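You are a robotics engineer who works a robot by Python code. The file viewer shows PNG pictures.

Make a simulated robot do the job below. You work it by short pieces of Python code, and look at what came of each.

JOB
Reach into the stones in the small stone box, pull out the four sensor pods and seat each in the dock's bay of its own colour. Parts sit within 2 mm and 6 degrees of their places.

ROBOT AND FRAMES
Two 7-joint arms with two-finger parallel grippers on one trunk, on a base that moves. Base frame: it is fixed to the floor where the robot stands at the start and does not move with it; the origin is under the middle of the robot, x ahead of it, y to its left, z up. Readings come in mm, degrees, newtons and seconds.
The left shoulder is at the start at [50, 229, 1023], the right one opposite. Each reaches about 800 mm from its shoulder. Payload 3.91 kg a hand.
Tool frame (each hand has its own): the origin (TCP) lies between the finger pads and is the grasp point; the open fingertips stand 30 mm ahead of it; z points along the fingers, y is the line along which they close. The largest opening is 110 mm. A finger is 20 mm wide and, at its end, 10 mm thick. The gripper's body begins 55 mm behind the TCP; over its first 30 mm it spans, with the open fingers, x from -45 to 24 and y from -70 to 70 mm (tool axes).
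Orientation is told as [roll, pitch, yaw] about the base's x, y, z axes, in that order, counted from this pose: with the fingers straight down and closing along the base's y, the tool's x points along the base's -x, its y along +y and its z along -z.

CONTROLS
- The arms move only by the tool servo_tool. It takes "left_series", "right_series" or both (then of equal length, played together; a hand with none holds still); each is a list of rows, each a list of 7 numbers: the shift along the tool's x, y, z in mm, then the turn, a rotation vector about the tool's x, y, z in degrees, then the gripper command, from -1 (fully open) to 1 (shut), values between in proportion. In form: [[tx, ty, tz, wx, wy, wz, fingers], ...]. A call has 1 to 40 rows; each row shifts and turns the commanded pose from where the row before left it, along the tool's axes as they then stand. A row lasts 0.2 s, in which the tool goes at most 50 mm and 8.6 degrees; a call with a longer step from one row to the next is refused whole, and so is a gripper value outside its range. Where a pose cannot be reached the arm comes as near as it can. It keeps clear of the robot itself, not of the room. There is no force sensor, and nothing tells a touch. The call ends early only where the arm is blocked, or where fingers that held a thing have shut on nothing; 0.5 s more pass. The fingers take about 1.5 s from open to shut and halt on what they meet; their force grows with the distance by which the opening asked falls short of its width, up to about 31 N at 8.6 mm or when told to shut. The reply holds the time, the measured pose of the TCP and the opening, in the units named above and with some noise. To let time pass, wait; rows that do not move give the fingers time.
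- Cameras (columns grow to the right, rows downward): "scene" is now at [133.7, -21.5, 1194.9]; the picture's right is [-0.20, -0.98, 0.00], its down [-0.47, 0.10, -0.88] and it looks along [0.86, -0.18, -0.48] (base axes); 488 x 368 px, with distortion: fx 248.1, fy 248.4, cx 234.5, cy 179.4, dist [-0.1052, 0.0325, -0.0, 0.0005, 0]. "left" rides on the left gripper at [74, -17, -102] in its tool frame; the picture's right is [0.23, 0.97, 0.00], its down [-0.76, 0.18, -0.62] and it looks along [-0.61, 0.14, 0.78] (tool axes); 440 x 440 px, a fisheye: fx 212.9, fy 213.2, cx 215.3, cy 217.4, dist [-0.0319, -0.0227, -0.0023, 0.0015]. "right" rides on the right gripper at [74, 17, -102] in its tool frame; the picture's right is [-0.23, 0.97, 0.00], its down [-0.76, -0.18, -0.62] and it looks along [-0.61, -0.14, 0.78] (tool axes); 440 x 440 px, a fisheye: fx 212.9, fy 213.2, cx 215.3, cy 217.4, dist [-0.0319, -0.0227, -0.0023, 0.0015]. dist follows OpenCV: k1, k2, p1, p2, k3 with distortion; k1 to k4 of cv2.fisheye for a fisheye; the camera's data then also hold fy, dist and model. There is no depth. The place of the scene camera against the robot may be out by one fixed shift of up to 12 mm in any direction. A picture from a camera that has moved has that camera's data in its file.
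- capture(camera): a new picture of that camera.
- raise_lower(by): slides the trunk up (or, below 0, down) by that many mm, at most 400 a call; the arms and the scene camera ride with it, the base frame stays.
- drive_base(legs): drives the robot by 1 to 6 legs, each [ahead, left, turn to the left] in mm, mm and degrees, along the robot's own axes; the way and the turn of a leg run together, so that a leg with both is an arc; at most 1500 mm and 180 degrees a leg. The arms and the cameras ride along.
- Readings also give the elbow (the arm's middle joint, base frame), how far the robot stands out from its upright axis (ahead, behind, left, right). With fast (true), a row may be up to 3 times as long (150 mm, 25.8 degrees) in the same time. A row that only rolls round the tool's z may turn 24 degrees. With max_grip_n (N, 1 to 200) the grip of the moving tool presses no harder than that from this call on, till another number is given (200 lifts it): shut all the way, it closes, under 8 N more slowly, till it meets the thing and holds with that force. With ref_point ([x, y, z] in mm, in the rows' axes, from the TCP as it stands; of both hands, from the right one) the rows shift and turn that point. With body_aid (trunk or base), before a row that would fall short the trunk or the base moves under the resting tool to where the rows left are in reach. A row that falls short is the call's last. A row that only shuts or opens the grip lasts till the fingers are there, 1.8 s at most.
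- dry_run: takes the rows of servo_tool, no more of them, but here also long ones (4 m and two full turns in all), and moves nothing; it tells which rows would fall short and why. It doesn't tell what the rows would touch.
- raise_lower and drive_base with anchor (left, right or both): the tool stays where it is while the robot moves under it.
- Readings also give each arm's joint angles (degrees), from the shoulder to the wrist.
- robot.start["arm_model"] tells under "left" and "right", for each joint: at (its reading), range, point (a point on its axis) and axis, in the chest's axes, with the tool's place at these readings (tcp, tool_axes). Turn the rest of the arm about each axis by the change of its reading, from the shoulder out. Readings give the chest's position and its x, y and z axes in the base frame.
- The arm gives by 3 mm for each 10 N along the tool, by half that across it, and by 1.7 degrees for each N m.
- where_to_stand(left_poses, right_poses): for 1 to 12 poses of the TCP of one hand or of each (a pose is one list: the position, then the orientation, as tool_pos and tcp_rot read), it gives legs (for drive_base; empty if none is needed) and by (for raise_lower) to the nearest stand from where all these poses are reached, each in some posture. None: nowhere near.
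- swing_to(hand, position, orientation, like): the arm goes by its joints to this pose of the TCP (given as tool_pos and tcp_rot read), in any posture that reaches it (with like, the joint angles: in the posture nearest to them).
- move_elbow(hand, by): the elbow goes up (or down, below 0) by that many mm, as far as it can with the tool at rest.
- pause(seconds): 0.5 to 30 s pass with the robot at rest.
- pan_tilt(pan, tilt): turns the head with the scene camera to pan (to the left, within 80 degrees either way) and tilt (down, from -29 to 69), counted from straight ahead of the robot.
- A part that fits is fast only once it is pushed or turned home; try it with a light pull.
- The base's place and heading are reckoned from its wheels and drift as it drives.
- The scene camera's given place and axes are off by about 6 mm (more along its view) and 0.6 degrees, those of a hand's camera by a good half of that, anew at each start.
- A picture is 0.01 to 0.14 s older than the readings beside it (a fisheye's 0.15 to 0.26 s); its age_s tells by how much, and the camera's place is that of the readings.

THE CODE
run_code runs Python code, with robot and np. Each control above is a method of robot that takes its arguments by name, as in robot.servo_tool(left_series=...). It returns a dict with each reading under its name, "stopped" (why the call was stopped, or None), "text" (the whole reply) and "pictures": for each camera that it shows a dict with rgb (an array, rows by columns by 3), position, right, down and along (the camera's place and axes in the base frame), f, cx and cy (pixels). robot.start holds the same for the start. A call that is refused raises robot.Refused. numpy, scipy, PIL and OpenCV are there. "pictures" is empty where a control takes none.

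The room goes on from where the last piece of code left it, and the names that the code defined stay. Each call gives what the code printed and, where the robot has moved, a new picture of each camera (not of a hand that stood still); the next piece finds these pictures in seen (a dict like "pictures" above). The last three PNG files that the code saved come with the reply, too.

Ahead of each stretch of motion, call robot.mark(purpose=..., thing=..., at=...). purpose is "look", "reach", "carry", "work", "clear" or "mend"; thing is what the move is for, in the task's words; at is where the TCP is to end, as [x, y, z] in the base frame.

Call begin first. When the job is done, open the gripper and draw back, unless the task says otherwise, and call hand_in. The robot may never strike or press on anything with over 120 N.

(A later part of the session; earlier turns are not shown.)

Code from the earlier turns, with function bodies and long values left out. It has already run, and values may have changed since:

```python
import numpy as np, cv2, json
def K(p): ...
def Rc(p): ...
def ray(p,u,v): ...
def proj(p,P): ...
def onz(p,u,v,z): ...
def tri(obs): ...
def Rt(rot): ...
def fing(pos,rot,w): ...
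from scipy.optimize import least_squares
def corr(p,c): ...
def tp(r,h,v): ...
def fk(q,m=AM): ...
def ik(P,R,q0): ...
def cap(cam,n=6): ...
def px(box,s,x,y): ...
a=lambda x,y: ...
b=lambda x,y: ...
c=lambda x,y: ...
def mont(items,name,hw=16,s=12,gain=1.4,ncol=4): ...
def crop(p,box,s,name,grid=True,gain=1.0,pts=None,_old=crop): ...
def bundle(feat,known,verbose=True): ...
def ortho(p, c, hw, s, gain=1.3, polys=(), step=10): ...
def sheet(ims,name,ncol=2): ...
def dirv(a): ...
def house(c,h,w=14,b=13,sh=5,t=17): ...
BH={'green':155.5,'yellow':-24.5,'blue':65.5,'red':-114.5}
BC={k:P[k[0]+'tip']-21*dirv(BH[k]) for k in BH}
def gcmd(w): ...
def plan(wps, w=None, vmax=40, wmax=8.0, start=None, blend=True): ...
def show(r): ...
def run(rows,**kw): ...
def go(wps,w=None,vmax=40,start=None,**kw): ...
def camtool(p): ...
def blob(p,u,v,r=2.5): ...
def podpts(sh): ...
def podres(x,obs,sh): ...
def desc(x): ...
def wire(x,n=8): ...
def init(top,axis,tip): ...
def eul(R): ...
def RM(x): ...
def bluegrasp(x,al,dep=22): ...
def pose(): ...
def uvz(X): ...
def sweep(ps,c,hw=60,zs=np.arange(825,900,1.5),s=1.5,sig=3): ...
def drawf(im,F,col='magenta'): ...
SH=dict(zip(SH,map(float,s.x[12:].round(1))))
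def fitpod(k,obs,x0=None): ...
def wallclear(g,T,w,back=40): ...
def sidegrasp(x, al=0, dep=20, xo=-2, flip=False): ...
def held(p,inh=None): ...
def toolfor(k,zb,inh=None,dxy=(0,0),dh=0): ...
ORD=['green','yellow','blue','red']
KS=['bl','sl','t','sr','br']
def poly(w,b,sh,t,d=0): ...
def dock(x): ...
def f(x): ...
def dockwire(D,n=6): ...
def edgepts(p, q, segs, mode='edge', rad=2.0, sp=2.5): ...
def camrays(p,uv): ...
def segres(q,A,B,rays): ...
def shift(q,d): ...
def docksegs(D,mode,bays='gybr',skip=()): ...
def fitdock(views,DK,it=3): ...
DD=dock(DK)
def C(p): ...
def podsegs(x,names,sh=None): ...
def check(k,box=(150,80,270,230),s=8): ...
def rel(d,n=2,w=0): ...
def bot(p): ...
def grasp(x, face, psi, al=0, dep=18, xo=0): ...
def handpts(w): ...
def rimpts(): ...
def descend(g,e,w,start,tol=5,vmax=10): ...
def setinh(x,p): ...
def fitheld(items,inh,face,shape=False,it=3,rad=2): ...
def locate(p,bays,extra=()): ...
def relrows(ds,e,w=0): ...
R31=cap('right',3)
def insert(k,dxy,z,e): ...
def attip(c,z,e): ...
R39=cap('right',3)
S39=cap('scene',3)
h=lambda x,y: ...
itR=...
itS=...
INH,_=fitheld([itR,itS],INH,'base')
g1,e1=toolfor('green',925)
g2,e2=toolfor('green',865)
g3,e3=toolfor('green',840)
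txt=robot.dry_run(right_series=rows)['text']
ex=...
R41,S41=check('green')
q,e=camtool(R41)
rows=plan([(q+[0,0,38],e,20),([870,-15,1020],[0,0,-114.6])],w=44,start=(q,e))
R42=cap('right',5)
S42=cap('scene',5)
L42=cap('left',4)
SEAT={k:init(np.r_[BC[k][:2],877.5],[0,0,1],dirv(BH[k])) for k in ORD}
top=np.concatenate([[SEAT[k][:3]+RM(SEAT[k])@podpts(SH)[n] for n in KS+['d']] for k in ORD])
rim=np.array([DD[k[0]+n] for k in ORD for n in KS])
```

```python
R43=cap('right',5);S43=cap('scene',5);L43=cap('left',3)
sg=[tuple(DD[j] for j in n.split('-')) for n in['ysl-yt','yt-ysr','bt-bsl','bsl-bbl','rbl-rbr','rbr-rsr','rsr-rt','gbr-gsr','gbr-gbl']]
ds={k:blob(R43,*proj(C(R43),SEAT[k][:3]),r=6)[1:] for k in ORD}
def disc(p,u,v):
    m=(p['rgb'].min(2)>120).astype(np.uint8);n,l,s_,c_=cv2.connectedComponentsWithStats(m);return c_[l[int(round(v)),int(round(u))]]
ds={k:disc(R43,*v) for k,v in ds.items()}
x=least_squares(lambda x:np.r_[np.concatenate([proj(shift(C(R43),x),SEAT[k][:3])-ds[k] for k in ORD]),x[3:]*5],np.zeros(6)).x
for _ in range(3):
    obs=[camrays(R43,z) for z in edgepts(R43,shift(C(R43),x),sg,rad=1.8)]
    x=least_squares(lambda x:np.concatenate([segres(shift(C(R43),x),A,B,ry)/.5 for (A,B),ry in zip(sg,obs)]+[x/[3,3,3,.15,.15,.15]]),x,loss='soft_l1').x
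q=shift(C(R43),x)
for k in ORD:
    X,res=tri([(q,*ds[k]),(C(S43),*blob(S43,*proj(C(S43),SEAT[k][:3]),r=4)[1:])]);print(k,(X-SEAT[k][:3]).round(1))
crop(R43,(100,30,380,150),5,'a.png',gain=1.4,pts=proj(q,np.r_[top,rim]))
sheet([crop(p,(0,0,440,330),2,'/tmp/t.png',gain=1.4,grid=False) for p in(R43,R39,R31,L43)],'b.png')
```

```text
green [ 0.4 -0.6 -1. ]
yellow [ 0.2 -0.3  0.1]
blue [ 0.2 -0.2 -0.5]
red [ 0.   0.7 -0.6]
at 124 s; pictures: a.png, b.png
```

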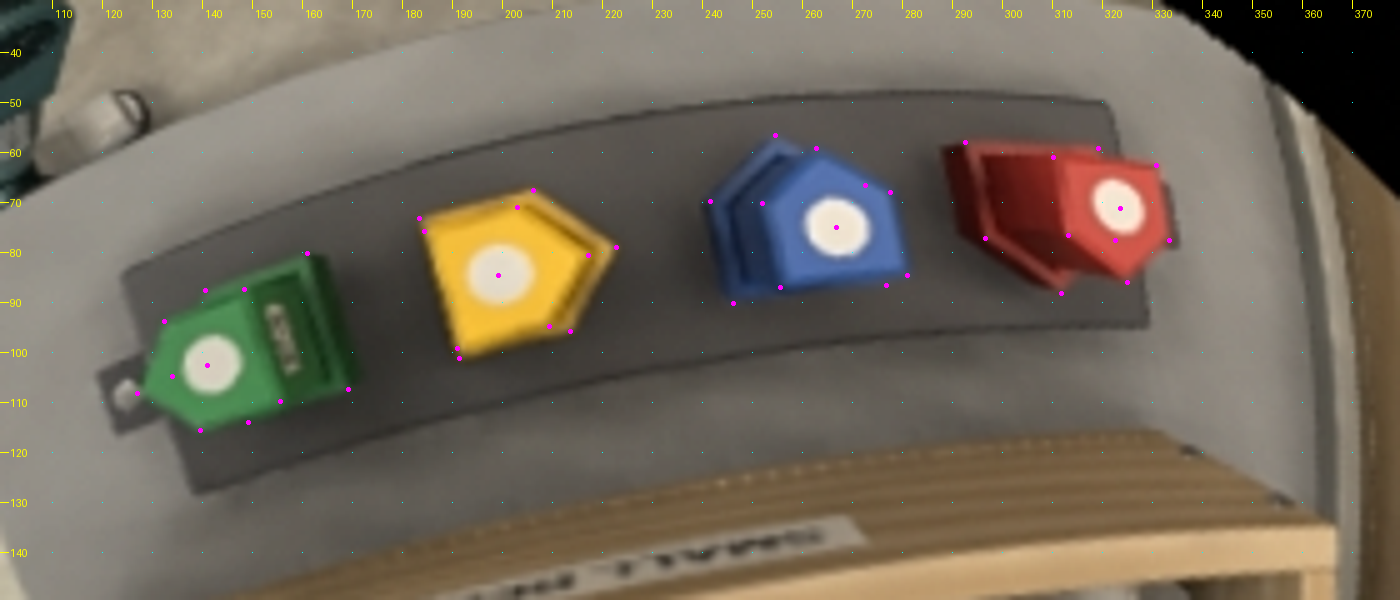

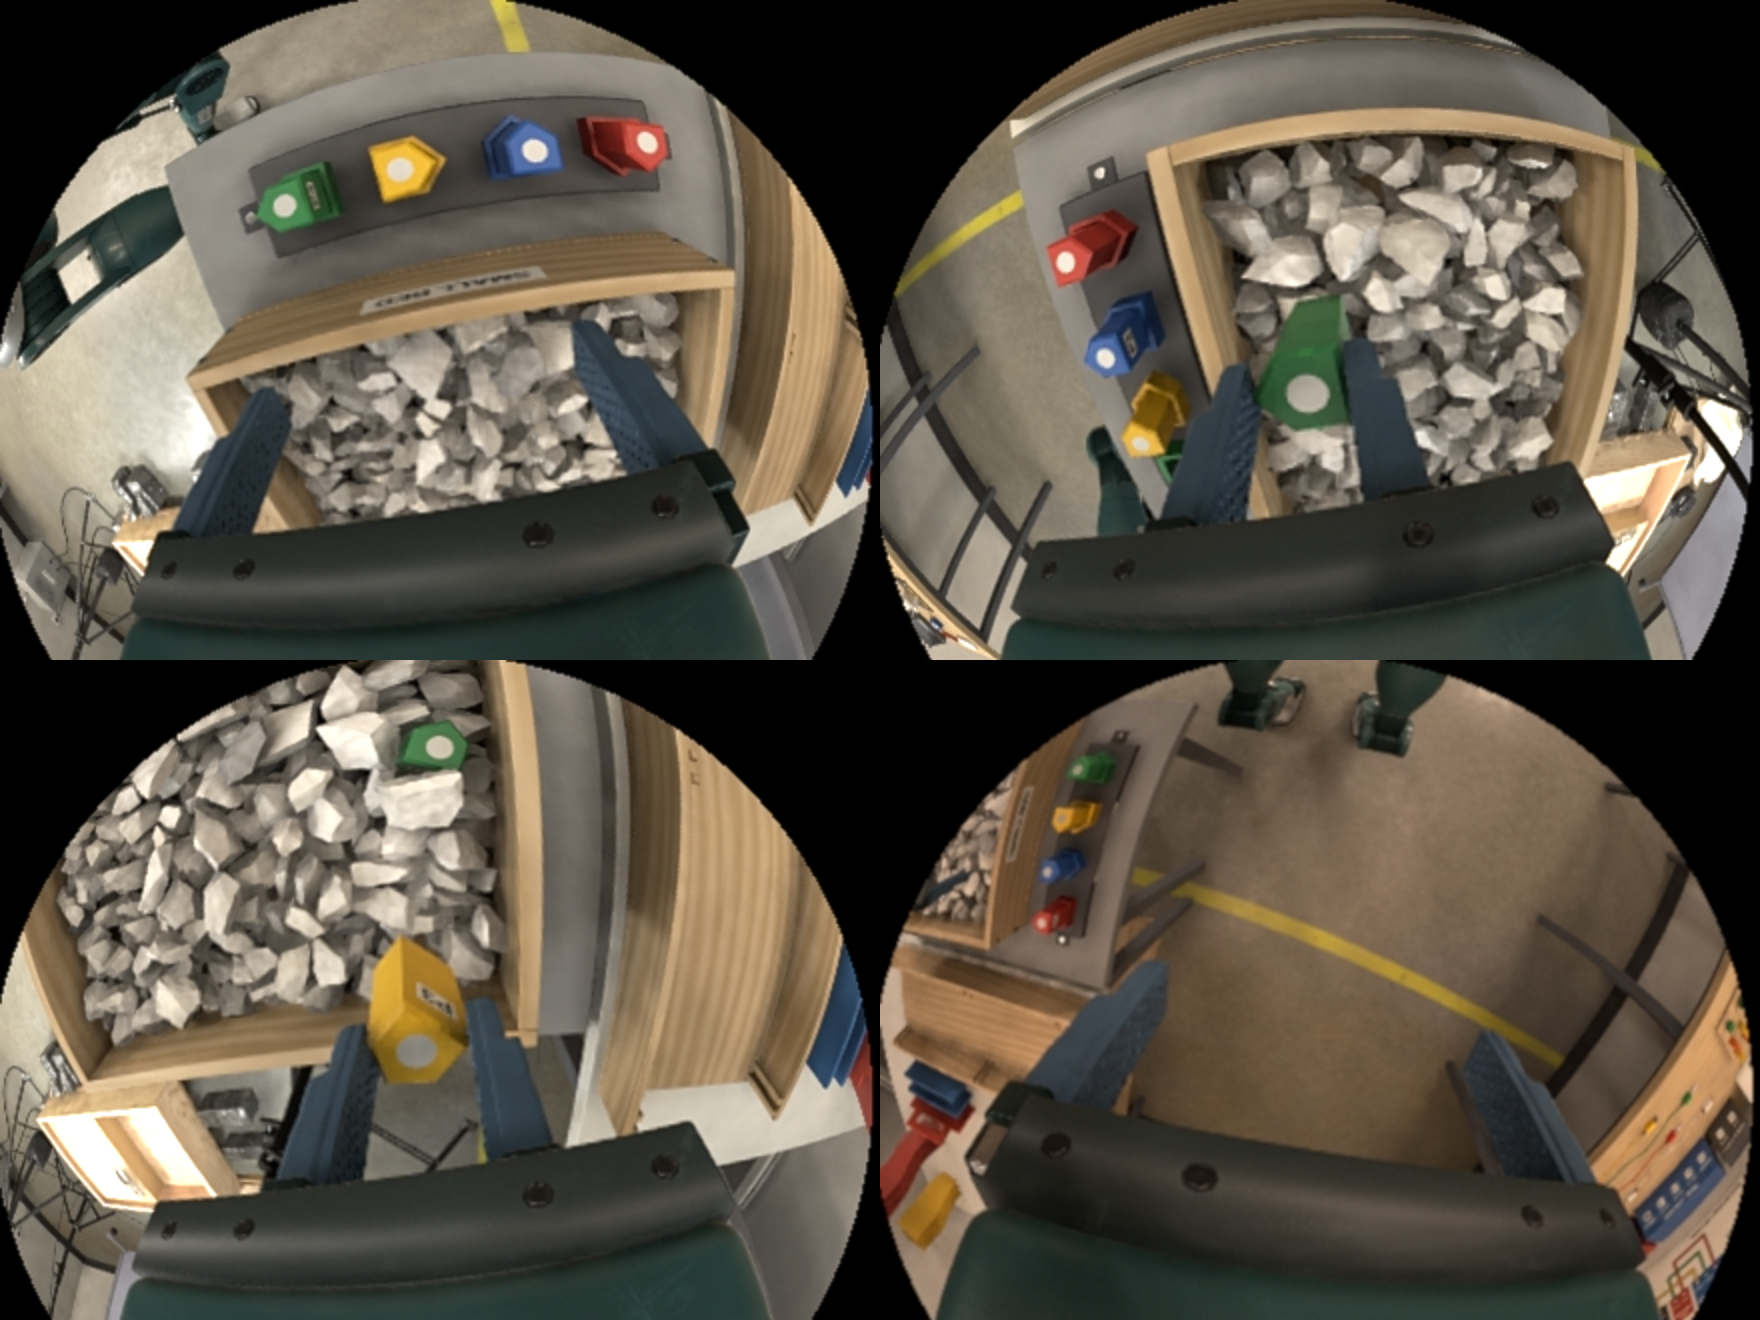

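Request:
hand_in()

```text
Handed in.
```

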